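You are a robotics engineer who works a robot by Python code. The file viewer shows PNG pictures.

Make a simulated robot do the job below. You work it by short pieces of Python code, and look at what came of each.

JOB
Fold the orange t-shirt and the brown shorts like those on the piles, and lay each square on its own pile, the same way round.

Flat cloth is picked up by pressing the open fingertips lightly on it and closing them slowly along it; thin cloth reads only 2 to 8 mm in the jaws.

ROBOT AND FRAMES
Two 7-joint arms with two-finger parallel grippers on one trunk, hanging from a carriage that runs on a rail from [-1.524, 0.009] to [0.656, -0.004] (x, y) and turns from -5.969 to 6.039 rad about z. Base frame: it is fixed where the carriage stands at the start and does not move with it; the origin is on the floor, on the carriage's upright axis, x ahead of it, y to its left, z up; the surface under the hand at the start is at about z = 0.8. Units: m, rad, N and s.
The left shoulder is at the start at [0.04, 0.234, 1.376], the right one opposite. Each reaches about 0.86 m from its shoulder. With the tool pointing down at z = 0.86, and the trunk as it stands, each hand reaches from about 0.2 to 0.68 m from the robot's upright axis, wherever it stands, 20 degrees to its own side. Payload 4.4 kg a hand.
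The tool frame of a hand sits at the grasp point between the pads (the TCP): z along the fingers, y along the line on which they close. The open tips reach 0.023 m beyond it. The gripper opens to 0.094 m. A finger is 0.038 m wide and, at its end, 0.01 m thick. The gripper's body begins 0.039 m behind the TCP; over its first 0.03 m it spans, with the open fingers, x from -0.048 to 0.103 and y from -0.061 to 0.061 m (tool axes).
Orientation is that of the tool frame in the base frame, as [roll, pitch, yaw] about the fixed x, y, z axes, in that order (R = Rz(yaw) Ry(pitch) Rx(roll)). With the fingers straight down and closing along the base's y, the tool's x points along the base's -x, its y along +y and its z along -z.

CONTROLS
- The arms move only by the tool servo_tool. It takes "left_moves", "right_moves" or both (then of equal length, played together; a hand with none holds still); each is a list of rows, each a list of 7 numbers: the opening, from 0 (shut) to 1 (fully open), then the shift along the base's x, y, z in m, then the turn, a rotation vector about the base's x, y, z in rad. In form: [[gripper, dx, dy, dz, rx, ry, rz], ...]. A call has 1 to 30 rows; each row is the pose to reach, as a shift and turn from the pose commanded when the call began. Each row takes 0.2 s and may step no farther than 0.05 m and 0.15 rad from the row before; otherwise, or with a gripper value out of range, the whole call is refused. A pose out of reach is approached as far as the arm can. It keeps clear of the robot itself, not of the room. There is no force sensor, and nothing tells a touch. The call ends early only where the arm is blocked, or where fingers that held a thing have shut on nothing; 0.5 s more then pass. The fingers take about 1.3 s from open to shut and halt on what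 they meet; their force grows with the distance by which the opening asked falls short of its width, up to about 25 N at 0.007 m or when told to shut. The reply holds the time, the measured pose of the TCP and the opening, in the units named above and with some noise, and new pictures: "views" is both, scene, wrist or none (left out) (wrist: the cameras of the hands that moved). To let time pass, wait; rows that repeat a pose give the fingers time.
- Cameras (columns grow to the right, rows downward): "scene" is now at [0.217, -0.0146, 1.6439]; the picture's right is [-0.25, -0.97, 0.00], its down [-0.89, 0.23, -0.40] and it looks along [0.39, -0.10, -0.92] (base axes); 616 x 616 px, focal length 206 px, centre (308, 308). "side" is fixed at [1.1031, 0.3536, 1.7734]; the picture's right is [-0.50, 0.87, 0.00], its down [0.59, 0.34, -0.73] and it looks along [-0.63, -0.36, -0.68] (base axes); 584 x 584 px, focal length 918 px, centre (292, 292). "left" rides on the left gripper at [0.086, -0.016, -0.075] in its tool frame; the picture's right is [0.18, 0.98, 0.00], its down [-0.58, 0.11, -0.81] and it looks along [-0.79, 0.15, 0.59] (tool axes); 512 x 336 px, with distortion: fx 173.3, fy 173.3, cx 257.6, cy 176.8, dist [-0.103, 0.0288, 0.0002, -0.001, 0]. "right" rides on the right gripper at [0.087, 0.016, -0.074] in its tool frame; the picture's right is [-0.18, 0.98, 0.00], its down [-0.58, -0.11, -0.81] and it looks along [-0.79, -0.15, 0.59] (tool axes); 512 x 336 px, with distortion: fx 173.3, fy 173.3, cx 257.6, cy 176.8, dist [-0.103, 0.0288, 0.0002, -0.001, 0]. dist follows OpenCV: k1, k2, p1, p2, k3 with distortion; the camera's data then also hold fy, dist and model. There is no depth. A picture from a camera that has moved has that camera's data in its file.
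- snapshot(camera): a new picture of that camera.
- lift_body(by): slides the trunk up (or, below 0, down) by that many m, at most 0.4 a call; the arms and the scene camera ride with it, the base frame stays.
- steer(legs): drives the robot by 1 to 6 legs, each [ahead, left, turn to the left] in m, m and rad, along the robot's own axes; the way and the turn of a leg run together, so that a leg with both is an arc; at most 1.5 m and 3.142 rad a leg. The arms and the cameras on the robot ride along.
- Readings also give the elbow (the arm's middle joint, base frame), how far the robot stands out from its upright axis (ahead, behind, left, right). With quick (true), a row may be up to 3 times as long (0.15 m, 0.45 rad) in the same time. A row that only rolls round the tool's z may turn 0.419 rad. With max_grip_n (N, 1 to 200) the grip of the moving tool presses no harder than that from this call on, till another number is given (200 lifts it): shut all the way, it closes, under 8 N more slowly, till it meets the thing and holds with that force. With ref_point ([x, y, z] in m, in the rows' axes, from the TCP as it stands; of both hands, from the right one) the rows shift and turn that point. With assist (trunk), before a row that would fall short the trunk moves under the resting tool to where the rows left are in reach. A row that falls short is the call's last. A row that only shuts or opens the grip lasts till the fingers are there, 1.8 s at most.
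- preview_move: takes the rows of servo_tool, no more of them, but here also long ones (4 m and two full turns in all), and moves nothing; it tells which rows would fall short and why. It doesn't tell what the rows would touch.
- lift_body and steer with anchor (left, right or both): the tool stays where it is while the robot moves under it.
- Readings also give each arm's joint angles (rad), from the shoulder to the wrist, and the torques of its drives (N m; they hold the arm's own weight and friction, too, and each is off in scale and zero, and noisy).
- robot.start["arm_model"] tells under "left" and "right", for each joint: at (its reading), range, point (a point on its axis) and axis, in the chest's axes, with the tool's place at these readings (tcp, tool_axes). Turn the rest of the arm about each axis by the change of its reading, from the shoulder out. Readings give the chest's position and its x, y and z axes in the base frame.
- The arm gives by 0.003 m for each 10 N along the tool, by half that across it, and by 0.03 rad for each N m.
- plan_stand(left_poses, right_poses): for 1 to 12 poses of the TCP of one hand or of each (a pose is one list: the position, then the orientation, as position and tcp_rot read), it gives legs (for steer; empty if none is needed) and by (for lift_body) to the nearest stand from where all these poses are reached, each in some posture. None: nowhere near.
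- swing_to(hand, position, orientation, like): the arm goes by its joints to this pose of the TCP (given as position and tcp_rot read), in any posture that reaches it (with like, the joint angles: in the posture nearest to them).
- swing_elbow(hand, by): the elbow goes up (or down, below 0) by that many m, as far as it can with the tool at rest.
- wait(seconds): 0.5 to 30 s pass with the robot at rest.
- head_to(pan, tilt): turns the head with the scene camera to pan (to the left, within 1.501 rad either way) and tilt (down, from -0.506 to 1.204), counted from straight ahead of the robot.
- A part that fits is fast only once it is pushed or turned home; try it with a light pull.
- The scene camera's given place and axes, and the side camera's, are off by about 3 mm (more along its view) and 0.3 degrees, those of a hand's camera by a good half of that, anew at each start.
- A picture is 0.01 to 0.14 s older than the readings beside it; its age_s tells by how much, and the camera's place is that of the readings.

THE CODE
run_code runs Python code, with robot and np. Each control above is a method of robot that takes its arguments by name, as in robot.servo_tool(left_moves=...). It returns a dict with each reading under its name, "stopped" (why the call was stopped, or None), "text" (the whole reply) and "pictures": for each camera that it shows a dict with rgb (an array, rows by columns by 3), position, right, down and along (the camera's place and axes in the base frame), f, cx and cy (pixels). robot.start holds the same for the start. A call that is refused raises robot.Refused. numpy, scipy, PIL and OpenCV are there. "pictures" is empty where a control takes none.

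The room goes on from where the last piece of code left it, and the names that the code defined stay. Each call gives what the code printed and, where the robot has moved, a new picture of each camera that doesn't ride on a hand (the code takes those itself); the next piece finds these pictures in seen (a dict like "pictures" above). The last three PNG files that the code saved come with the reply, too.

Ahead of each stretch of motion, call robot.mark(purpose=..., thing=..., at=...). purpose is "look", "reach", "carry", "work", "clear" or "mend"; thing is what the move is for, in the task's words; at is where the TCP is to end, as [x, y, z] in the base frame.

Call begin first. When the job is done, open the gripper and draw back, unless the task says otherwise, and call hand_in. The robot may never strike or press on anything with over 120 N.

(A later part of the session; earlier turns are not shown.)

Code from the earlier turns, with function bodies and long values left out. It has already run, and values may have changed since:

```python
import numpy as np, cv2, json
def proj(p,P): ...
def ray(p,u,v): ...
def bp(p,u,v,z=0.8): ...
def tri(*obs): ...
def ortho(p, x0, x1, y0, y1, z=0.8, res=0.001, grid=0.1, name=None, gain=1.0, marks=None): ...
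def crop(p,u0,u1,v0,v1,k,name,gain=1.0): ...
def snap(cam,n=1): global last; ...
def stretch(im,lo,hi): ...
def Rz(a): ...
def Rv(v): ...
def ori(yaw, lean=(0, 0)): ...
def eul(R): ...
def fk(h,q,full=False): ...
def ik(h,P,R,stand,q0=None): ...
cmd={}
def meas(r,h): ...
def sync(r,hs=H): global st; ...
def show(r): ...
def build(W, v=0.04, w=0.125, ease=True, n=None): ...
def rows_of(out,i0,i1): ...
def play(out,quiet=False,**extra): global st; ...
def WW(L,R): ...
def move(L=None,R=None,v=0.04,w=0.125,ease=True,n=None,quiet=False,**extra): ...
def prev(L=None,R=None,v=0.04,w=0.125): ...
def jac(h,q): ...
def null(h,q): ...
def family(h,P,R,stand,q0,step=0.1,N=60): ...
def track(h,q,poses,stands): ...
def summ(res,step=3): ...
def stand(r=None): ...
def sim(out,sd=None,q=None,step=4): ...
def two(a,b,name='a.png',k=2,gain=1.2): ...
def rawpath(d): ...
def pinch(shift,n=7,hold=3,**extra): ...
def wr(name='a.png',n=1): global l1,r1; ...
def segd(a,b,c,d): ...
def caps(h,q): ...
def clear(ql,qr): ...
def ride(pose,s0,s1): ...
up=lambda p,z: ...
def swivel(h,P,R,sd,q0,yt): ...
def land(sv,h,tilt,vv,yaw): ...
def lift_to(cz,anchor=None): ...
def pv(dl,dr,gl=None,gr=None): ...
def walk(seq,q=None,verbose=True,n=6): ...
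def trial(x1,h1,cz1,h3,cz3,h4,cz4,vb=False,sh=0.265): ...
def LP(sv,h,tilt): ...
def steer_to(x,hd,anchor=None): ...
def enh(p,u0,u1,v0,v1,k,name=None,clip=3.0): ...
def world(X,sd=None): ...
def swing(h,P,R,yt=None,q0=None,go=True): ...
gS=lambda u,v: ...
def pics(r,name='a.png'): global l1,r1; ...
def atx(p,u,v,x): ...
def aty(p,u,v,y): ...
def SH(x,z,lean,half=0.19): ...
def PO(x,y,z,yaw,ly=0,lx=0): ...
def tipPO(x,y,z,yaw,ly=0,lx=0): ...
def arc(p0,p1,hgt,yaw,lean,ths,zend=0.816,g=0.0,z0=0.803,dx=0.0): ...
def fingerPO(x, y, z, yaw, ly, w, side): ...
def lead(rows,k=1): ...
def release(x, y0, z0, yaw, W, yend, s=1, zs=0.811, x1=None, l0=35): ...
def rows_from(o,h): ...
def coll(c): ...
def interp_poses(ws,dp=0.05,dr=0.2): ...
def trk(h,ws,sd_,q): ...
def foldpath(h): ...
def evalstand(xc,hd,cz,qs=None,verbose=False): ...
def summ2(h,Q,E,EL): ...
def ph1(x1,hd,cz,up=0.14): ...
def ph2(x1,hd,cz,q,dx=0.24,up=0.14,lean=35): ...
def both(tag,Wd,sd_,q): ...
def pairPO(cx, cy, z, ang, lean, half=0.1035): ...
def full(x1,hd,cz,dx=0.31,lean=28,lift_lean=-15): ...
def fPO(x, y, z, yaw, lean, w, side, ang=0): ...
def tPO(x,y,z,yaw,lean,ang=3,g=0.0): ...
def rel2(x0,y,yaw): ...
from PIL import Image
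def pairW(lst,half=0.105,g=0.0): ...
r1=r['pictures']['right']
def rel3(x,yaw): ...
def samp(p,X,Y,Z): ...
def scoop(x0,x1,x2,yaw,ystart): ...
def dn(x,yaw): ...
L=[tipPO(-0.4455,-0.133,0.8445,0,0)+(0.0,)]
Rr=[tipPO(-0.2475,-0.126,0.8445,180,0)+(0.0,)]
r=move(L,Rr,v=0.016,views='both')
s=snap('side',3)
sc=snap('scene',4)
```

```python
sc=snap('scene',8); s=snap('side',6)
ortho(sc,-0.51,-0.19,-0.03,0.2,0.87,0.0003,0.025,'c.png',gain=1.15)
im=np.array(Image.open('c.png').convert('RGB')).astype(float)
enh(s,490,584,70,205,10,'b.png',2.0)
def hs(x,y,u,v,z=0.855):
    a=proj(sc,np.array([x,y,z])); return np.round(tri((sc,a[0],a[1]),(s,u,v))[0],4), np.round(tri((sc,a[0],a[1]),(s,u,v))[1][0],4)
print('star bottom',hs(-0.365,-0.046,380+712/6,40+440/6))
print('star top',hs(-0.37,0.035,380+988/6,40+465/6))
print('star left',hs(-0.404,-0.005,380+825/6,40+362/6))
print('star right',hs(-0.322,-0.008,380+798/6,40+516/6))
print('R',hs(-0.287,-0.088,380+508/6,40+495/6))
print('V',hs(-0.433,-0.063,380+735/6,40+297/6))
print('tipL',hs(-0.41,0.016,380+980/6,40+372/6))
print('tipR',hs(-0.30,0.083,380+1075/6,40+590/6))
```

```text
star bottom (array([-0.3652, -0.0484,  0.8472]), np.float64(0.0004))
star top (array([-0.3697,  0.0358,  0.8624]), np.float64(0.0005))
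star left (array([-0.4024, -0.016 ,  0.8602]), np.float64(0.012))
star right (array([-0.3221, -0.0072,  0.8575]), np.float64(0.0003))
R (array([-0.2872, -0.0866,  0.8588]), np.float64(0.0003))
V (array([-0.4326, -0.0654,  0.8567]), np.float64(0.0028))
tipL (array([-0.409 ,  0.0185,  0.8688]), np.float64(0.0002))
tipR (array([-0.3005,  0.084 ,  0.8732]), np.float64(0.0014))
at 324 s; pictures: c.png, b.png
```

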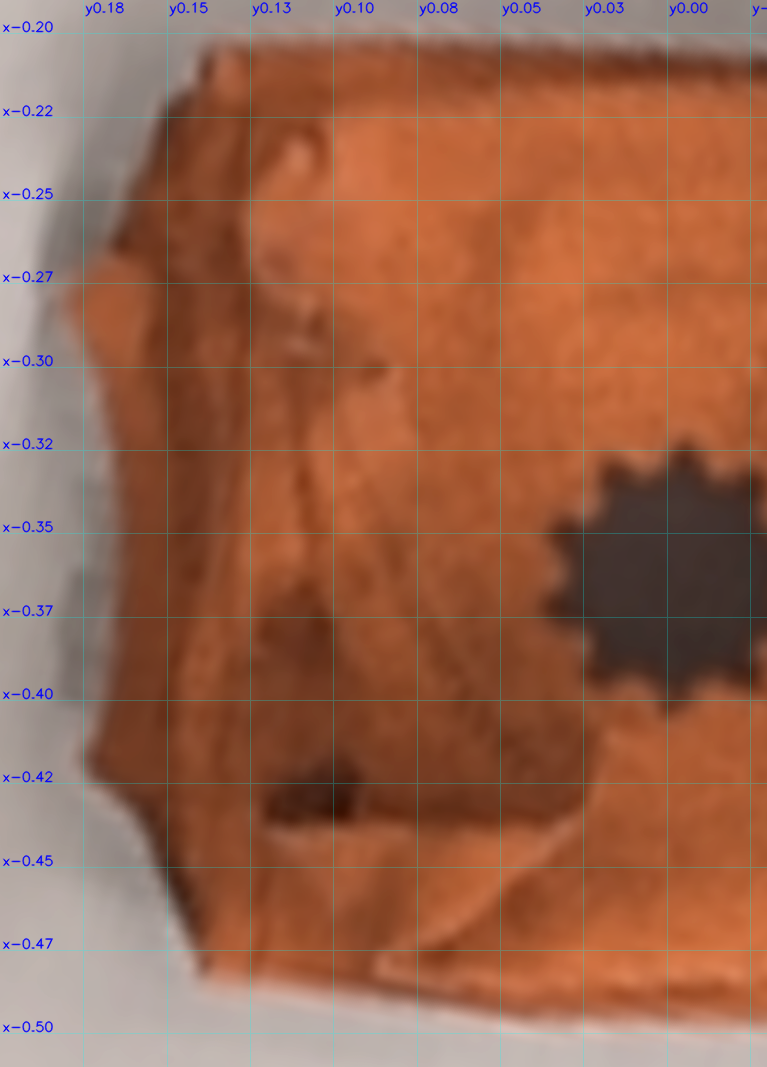

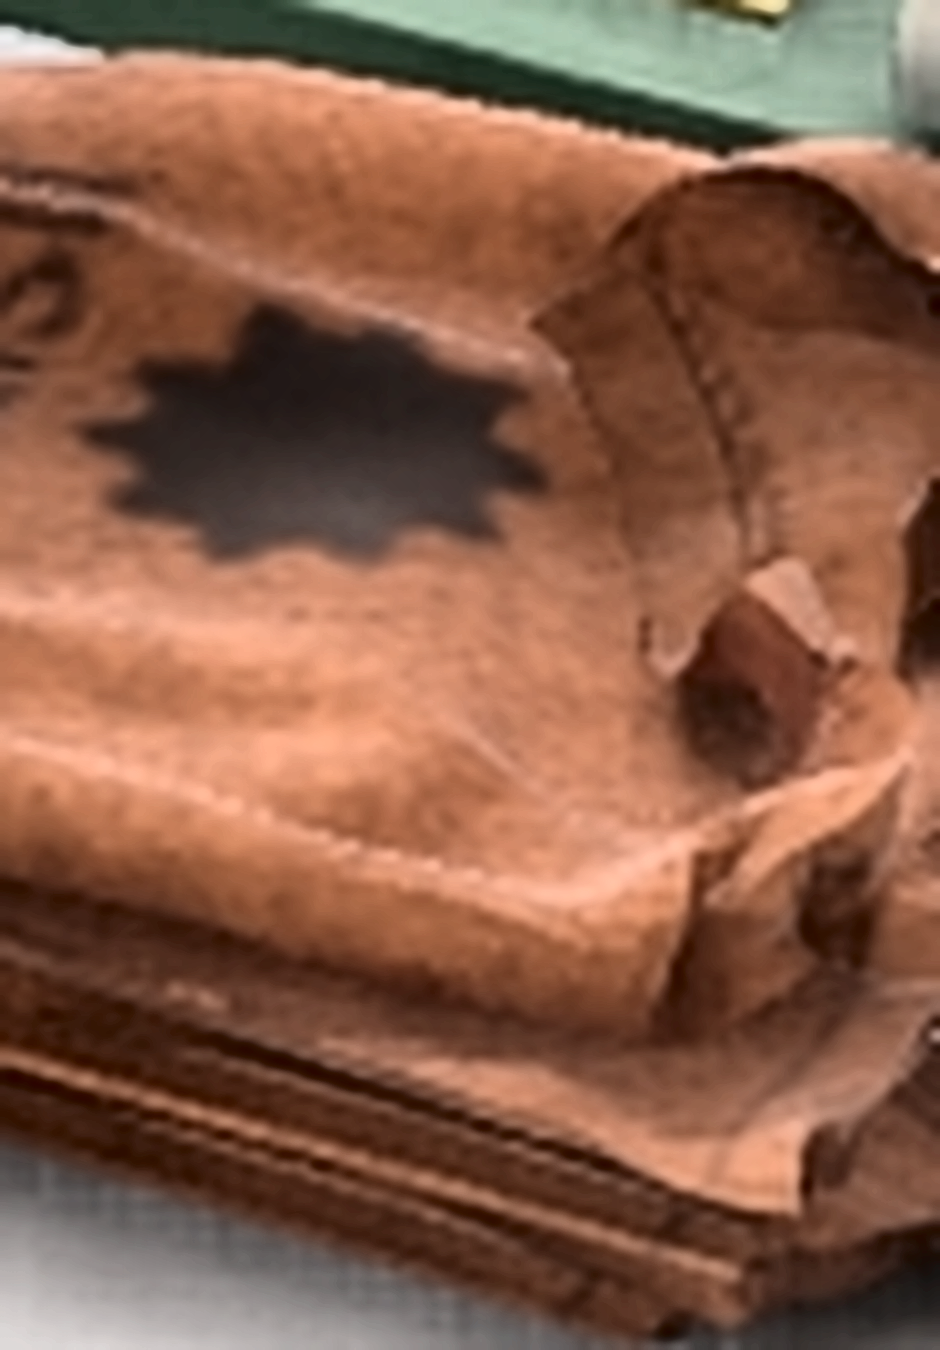

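```python
def rk(x,y,z,g=1.0,ly=0,yaw=270):
    return tipPO(x,y,z,yaw,ly)+(g,)
Rr=[tipPO(-0.2475,-0.124,0.875,180,0)+(0.0,),rk(-0.27,-0.07,0.915,0.4,0,205),rk(-0.32,-0.018,0.915,0.85,0,245),rk(-0.366,-0.009,0.895,1.0),rk(-0.368,-0.009,0.859)]
Lp=[cmd['left']+(0.0,)]*5
o1=build(WW(Lp,Rr),[0.02,0.03,0.03,0.025,0.014],0.14)
q=sim(o1,step=4); print(clear(q['left'],q['right']))
print(robot.preview_move(right_moves=rows_of(o1,0,len(o1['right'][0]))['right_moves'])['text'] if False else '')
try: print(prev(None,Rr))
except Exception as e: print('E',e)
```

```text
left N 17 max err 0.0002 max elbow y -0.007 min elbow z 1.259 
   qmin [-0.1   0.22 -1.97  1.04 -0.23 -0.89  0.54] 
   qmax [-0.1   0.22 -1.97  1.04 -0.23 -0.89  0.54]
    0 [-0.1   0.22 -1.97  1.04 -0.23 -0.89  0.54] err 0.0 elbow [-0.641 -0.007  1.259]
    4 [-0.1   0.22 -1.97  1.04 -0.23 -0.89  0.54] err 0.0 elbow [-0.641 -0.007  1.259]
    8 [-0.1   0.22 -1.97  1.04 -0.23 -0.89  0.54] err 0.0 elbow [-0.641 -0.007  1.259]
    12 [-0.1   0.22 -1.97  1.04 -0.23 -0.89  0.54] err 0.0 elbow [-0.641 -0.007  1.259]
    16 [-0.1   0.22 -1.97  1.04 -0.23 -0.89  0.54] err 0.0 elbow [-0.641 -0.007  1.259]
right N 17 max err 0.0003 max elbow y 0.167 min elbow z 1.26 
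   qmin [-0.04 -0.13 -2.51  1.05 -0.19 -1.14 -0.84] 
   qmax [ 0.41  0.32 -2.05  1.48  0.39 -0.89  0.58]
    0 [-0.04  0.26 -2.05  1.13 -0.19 -0.92  0.58] err 0.0 elbow [-0.049  0.011  1.26 ]
    4 [ 0.16  0.3  -2.17  1.47 -0.04 -1.14  0.2 ] err 0.0 elbow [-0.032  0.08   1.265]
    8 [ 0.34  0.16 -2.32  1.46  0.16 -1.12 -0.27] err 0.0 elbow [-0.083  0.144  1.269]
    12 [ 0.41 -0.08 -2.47  1.29  0.36 -1.03 -0.73] err 0.0 elbow [-0.166  0.166  1.277]
    16 [ 0.34 -0.13 -2.51  1.05  0.39 -0.89 -0.84] err 0.0 elbow [-0.186  0.139  1.272]
(0.026, 0.168)

N 16 every row is in reach
None
at 324 s; pictures: scene, side
```

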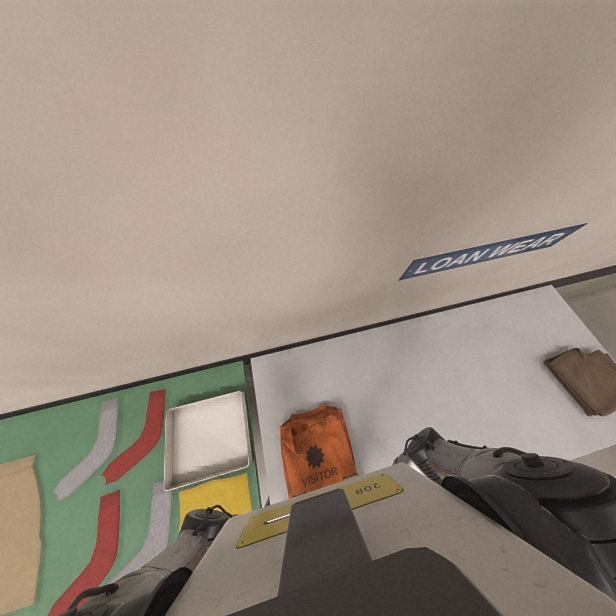

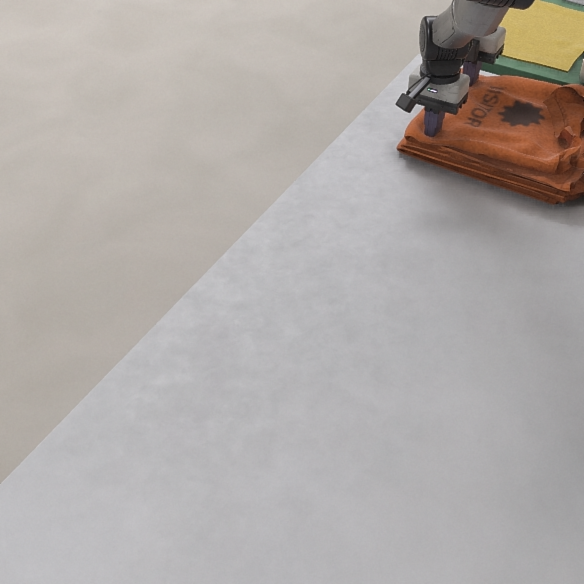

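```python
robot.mark(purpose='mend',thing='orange t-shirt: rake the collar forward while the left hand pins it',at=[-0.368,0.215,0.868])
Rr=[tipPO(-0.2475,-0.124,0.875,180,0)+(0.0,),rk(-0.27,-0.07,0.915,0.4,0,205),rk(-0.32,-0.018,0.915,0.85,0,245),rk(-0.366,-0.009,0.895,1.0),rk(-0.368,-0.009,0.872)]
out=build(WW(None,Rr),[0.02,0.03,0.03,0.025,0.014],0.14)
r=play(out,views='both')
wr('a.png',2)
s=snap('side',2)
enh(s,400,584,40,215,6,'b.png',2.0)
```

```text
rows 16 wall 121.5
t 328.0 stopped None base [-0.3529, 0.0031, 1.569] chest z 1.6276
  left [-0.4453 -0.1316  0.87  ] err mm [0.2 1.4 2.5] rot err [0.004 0.002 0.006] w 0.0 q [-0.096, 0.232, -1.97, 1.059, -0.232, -0.899, 0.546] tau [-7.36, -1.06, -3.09, 3.68, 0.48, 0.54, 0.06]
  right [-0.3676 -0.0093  0.8952] err mm [ 0.4 -0.3  0.2] rot err [0.004 0.002 0.   ] w 0.0917 q [0.22, 0.012, -2.166, 1.129, 0.202, -1.004, -1.077] tau [1.07, -3.42, 1.95, 5.68, 0.15, -0.07, 0.33]
at 328 s; pictures: scene, side, a.png, b.png
```

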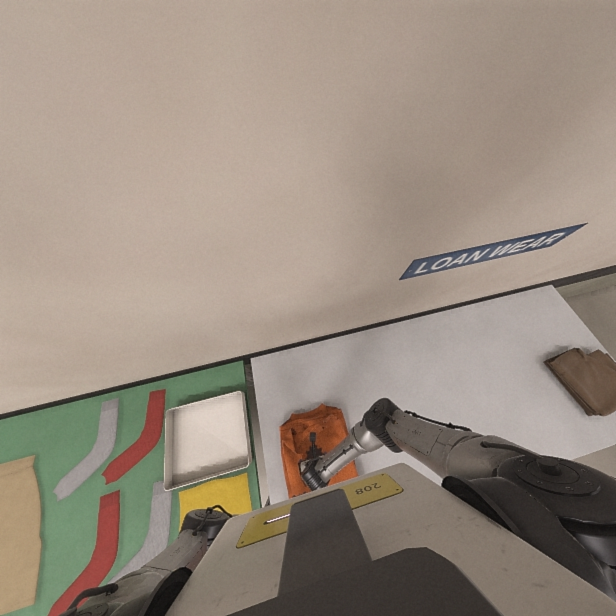

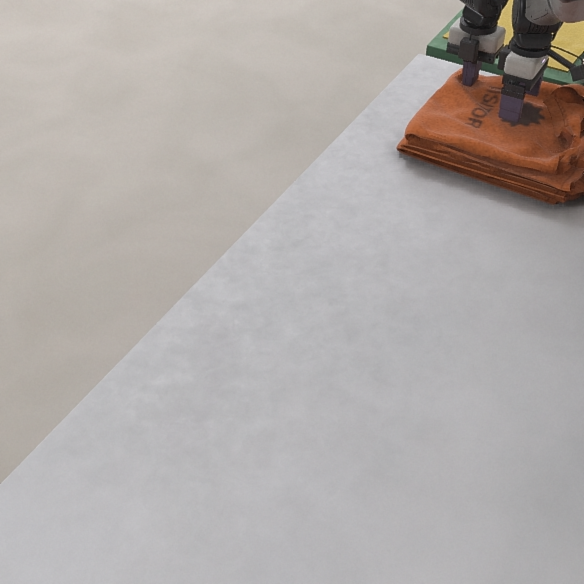

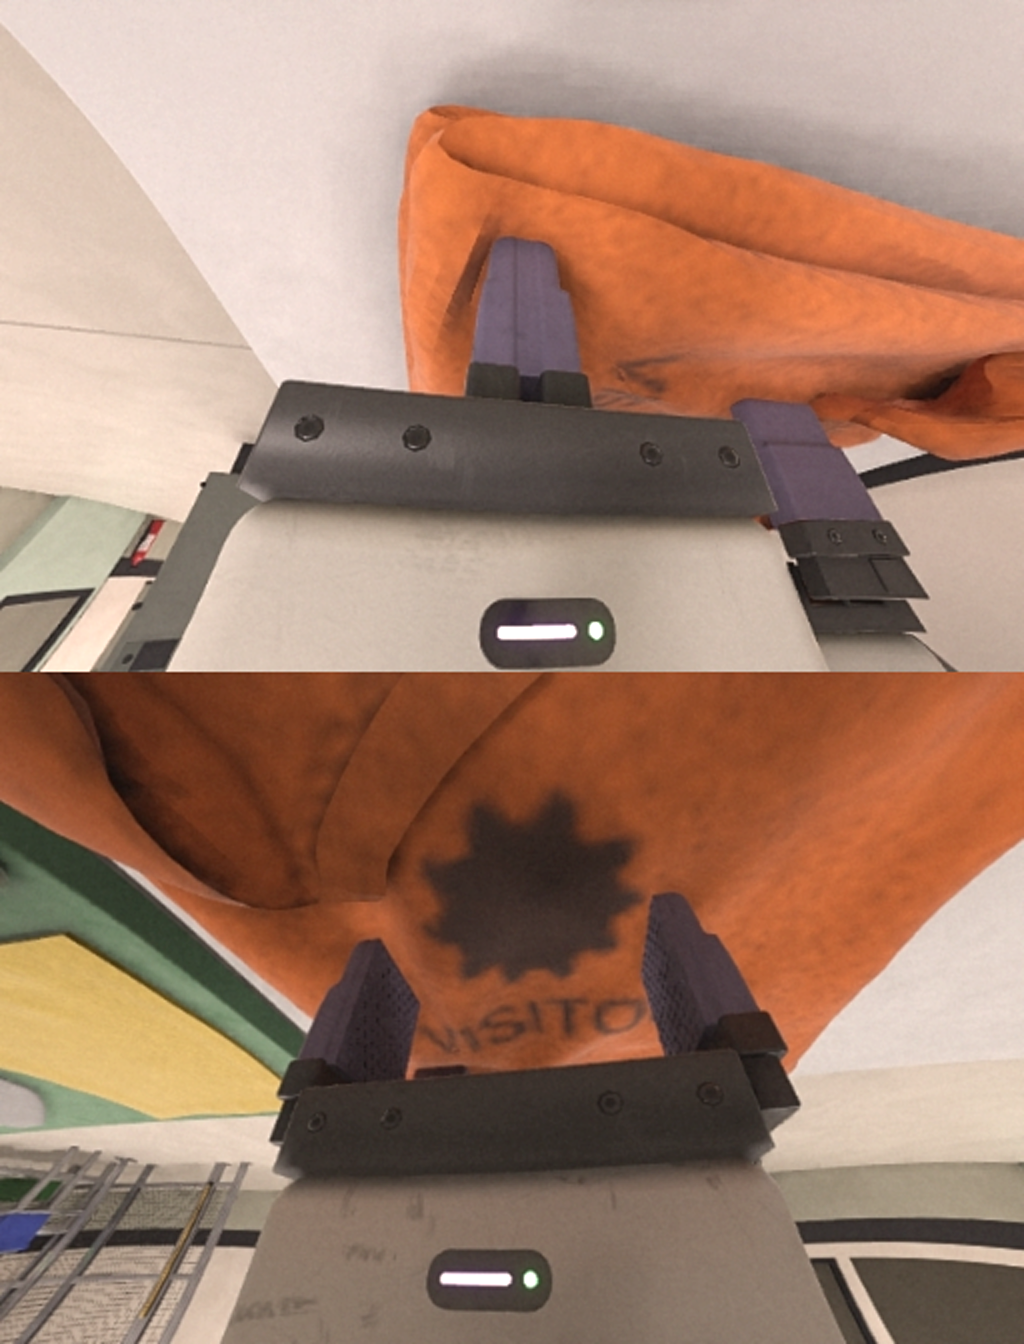

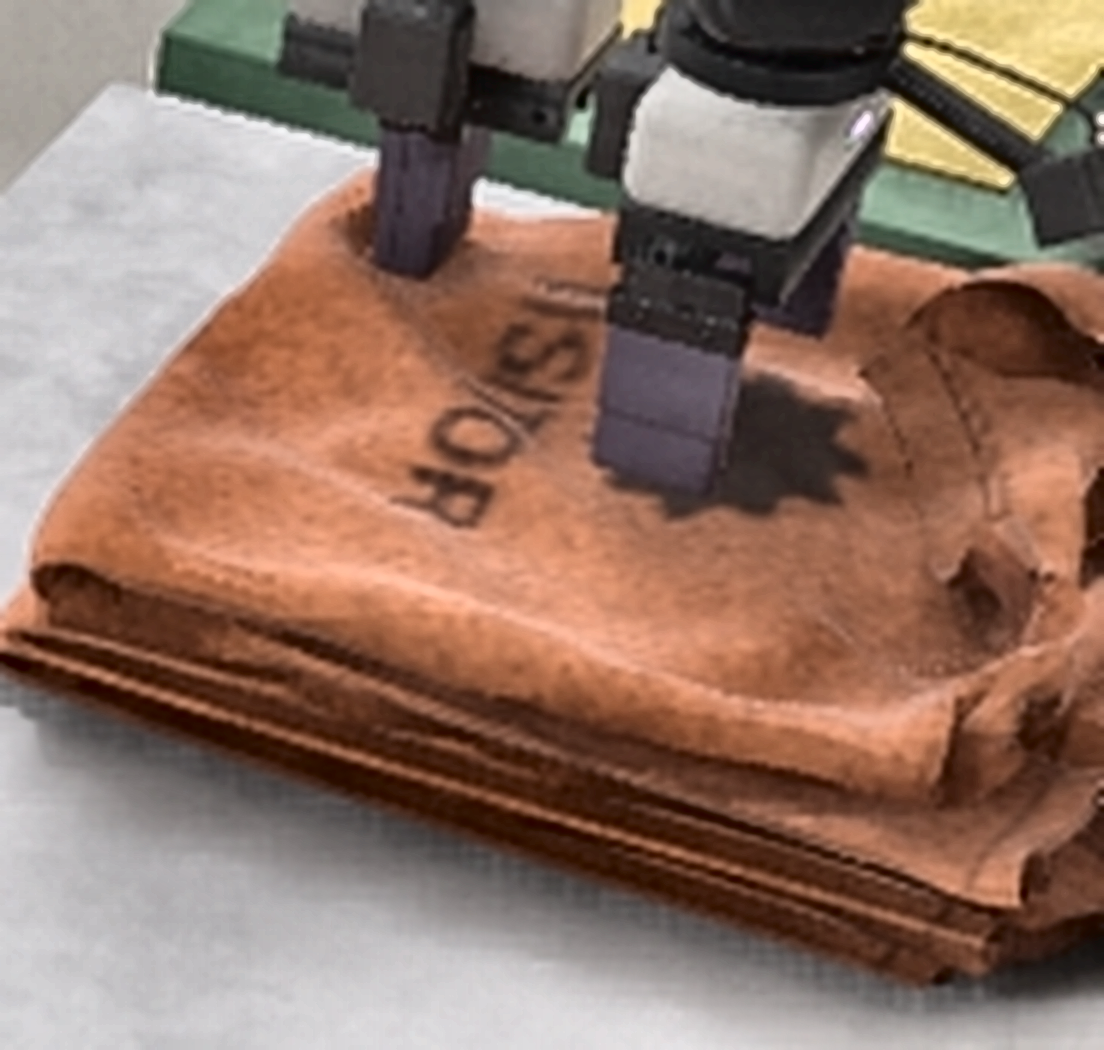

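```python
print(tri((r1,192.5,114),(s,400+862/6,40+372/6)))
Rr=[rk(-0.368,-0.006,0.862),rk(-0.368,0.03,0.861),rk(-0.368,0.065,0.859),rk(-0.368,0.095,0.858)]
r=move(None,Rr,v=[0.007,0.014,0.016,0.016],views='both')
wr('a.png',2)
s=snap('side',2)
enh(s,400,584,40,215,6,'b.png',2.0)
```

```text
(array([-0.40563949,  0.0201903 ,  0.87050845]), [0.0007811039306998262, 0.0007811039306999495])
rows 10 wall 67.8
t 330.4 stopped None base [-0.3529, 0.0031, 1.569] chest z 1.6276
  left [-0.4453 -0.1315  0.87  ] err mm [0.2 1.5 2.5] rot err [0.004 0.002 0.006] w 0.0 q [-0.096, 0.232, -1.97, 1.059, -0.232, -0.899, 0.546] tau [-7.56, -0.36, -3.13, 3.26, 0.45, 0.55, 0.01]
  right [-0.3673  0.0954  0.8813] err mm [0.7 0.4 0.3] rot err [0.004 0.002 0.002] w 0.0917 q [0.347, 0.01, -2.1, 1.045, 0.375, -0.894, -1.26] tau [4.8, -3.35, 3.08, 5.04, 0.15, -0.04, 0.36]
at 331 s; pictures: scene, side, a.png, b.png
```

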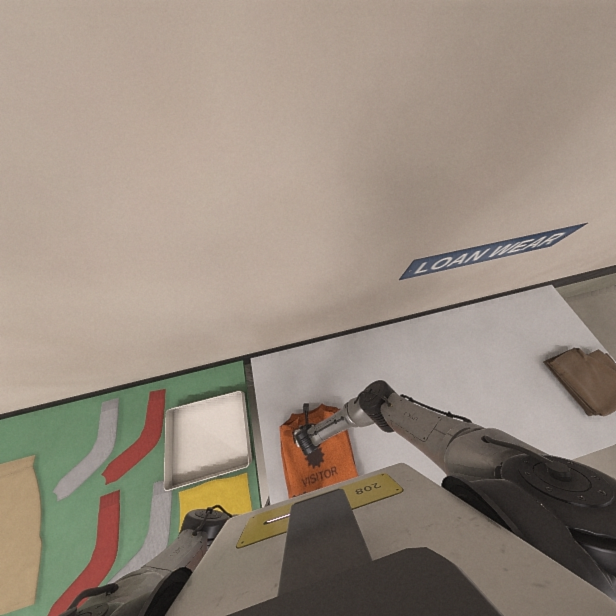

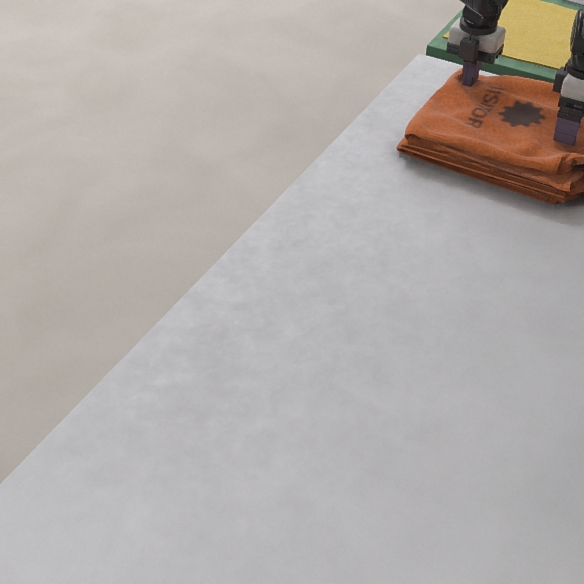

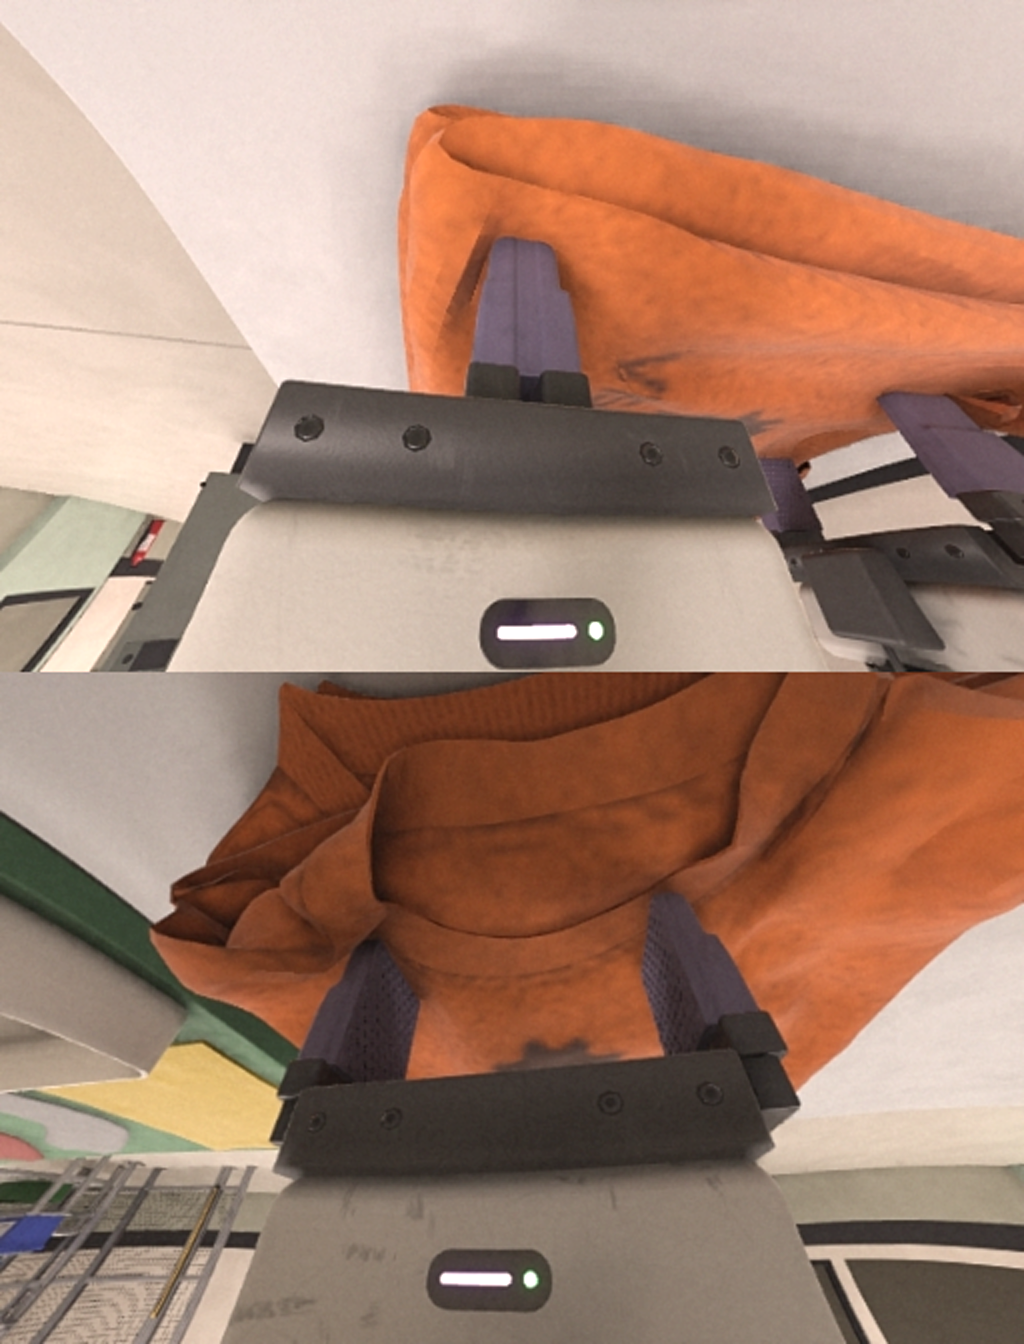

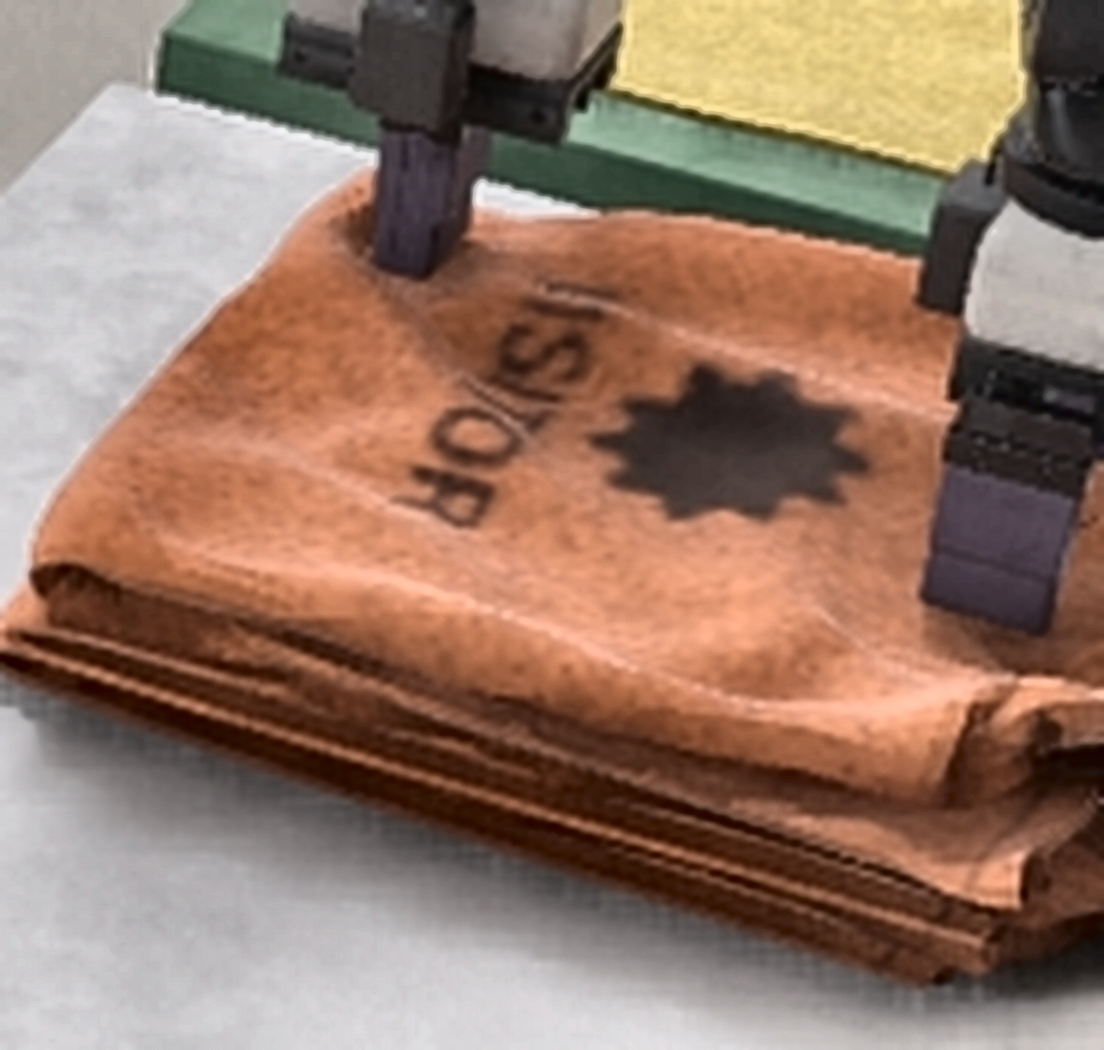

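```python
Rr=[rk(-0.371,0.125,0.854),rk(-0.376,0.155,0.848),rk(-0.380,0.19,0.844),rk(-0.380,0.21,0.848),rk(-0.375,0.215,0.885),rk(-0.36,0.20,0.93)]
out=build(WW(None,Rr),[0.016,0.016,0.016,0.016,0.02,0.025],0.12)
q=sim(out,step=4)
r=play(out,views='both')
wr('a.png',2)
s=snap('side',2)
enh(s,400,584,40,215,6,'b.png',2.0)
sc=snap('scene',4)
ortho(sc,-0.56,-0.14,-0.16,0.24,0.855,0.0005,0.05,'c.png',gain=1.1)
```

```text
right N 13 max err 0.0002 max elbow y 0.238 min elbow z 1.271 
   qmin [ 0.36 -0.08 -2.1   0.78  0.4  -1.02 -1.58] 
   qmax [ 0.59  0.12 -2.04  1.34  0.67 -0.75 -1.28]
    0 [ 0.36  0.01 -2.1   1.04  0.4  -0.88 -1.28] err 0.0 elbow [-0.142  0.157  1.271]
    4 [ 0.41 -0.05 -2.07  0.88  0.54 -0.79 -1.44] err 0.0 elbow [-0.163  0.174  1.279]
    8 [ 0.48 -0.05 -2.04  0.87  0.65 -0.79 -1.54] err 0.0 elbow [-0.164  0.2    1.291]
    12 [ 0.59  0.12 -2.04  1.34  0.56 -1.02 -1.36] err 0.0 elbow [-0.1    0.238  1.309]
rows 13 wall 100.5
t 333.8 stopped None base [-0.3529, 0.0031, 1.569] chest z 1.6281
  left [-0.4453 -0.1318  0.87  ] err mm [0.2 1.2 2.5] rot err [0.004 0.002 0.006] w 0.0 q [-0.098, 0.23, -1.97, 1.056, -0.232, -0.895, 0.548] tau [-7.35, -1.24, -3.22, 3.24, 0.44, 0.52, 0.07]
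  right [-0.3597  0.2002  0.9538] err mm [0.3 0.2 0.8] rot err [0.004 0.002 0.   ] w 0.0917 q [0.59, 0.12, -2.042, 1.339, 0.553, -1.019, -1.356] tau [9.69, -2.03, 4.48, 4.78, 0.22, -0.11, 0.29]
at 334 s; pictures: scene, side, a.png, b.png, c.png
```

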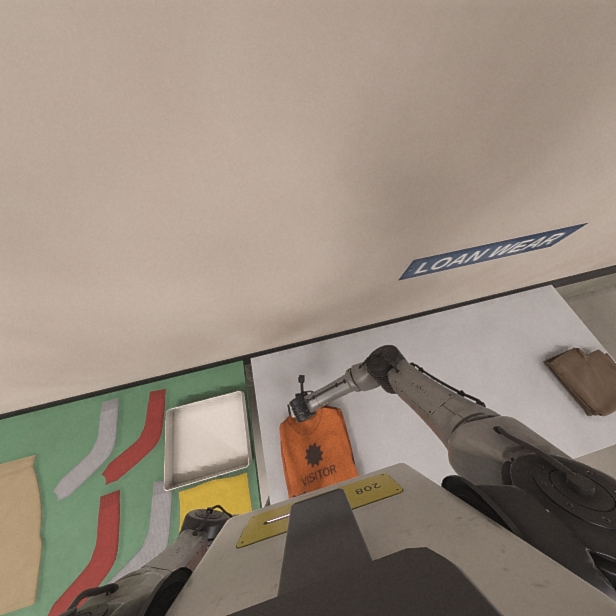

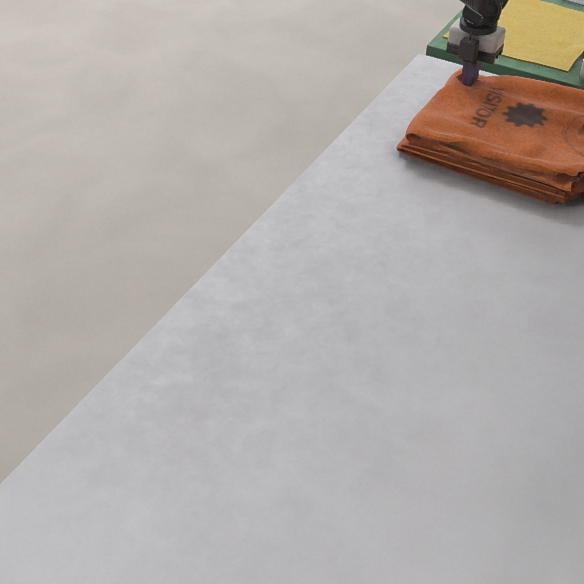

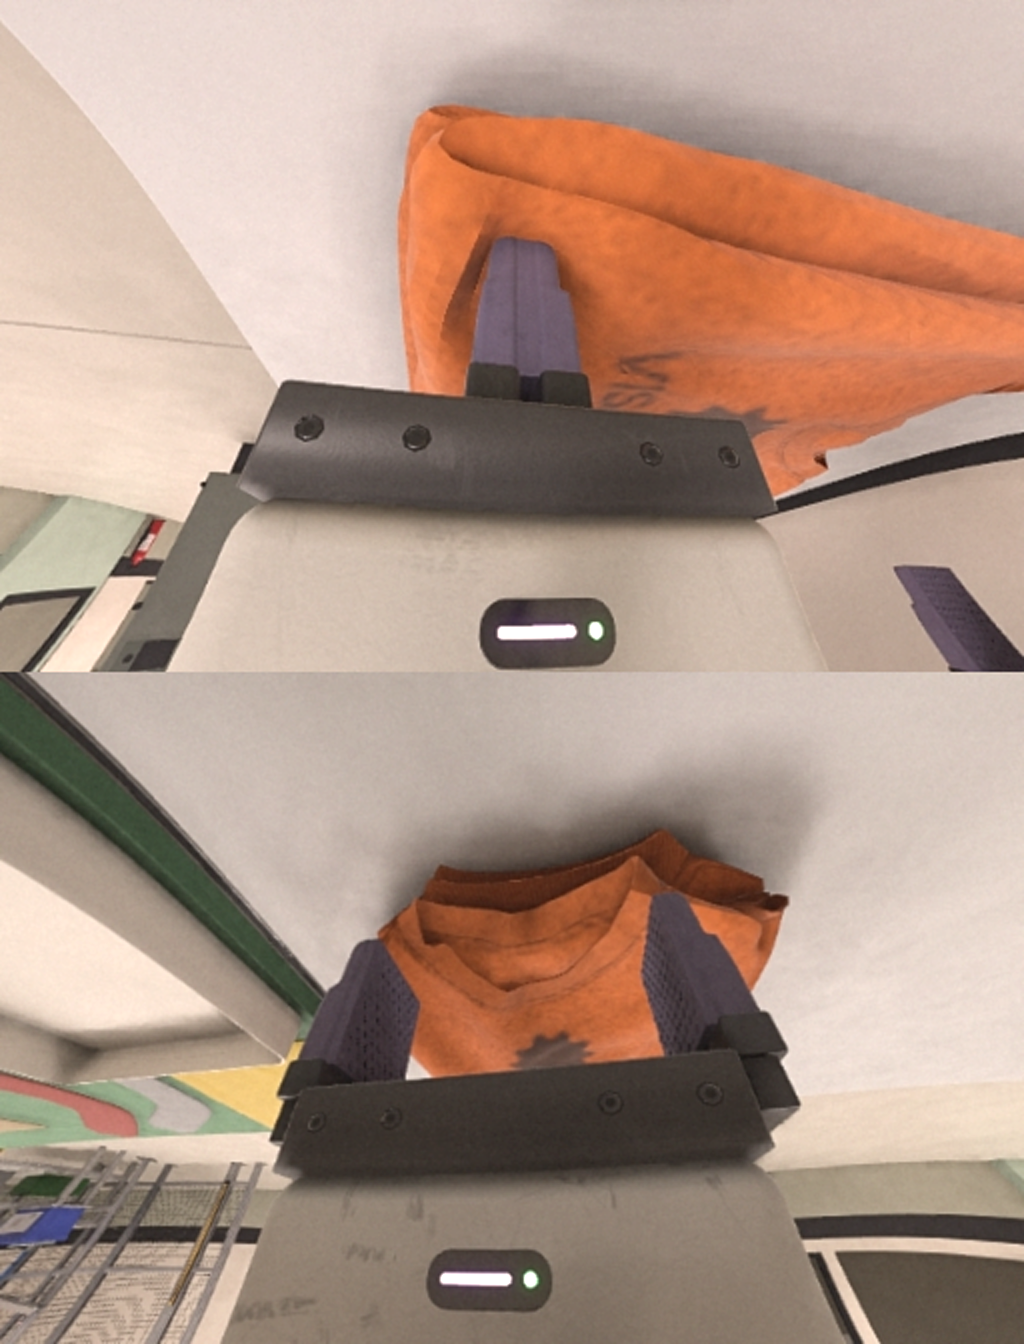

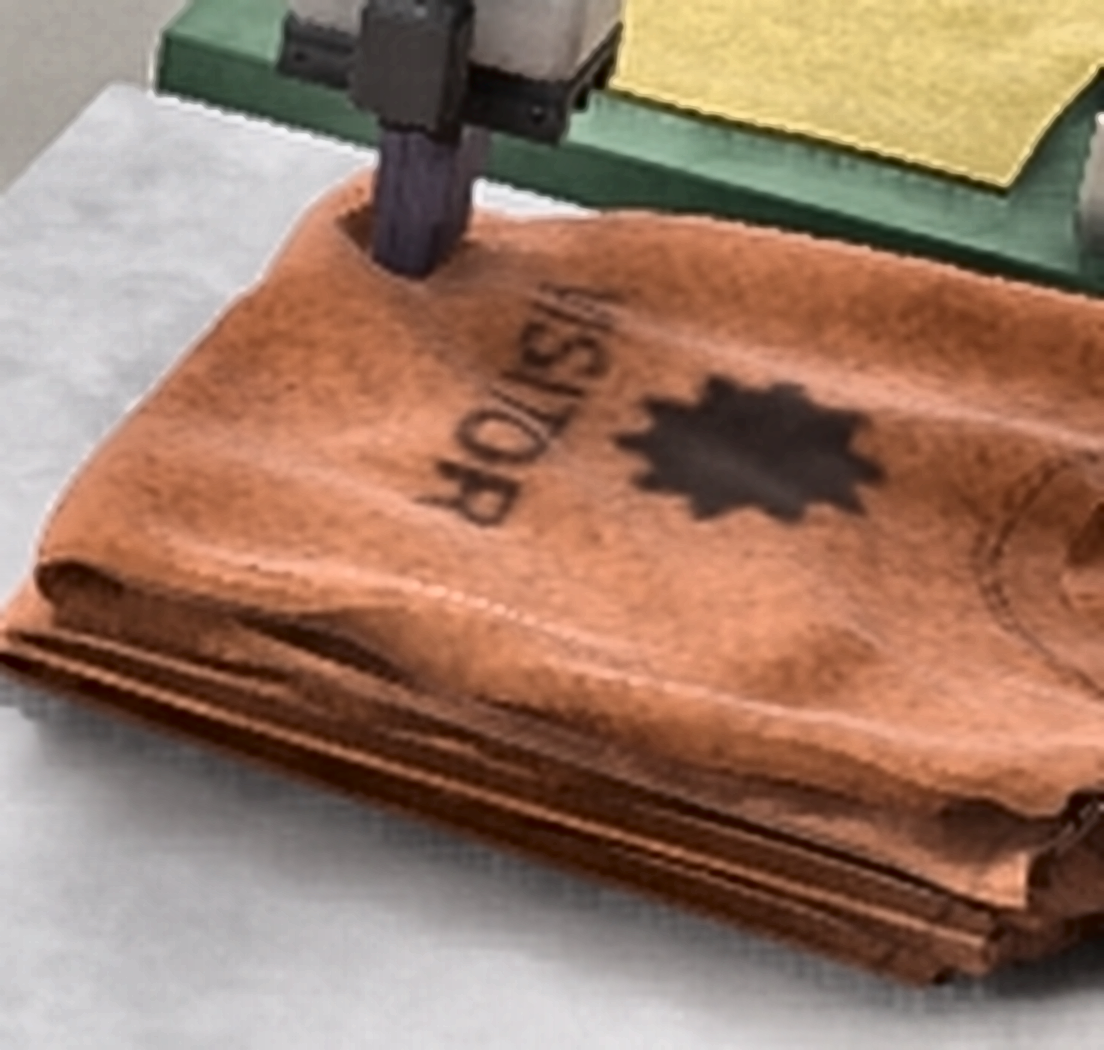

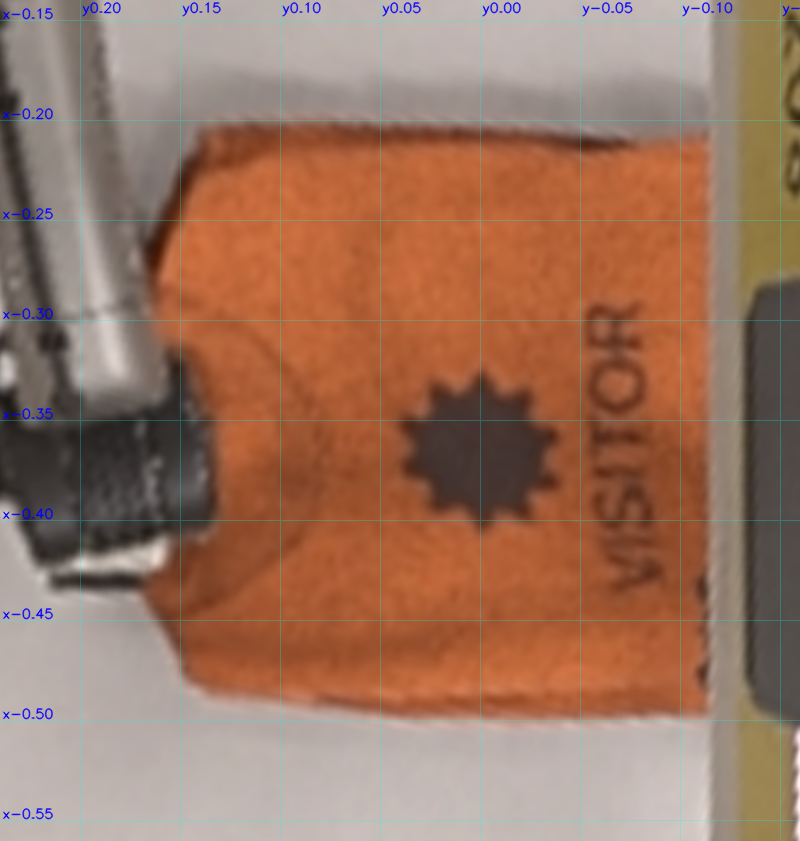

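```python
wr('a.png',4)
enh(r1,165,410,65,215,5,'b.png',2.5)
ortho(r1,-0.52,-0.17,0.0,0.23,0.85,0.0004,0.05,'c.png',gain=1.2)
```

```text
at 334 s; pictures: a.png, b.png, c.png
```

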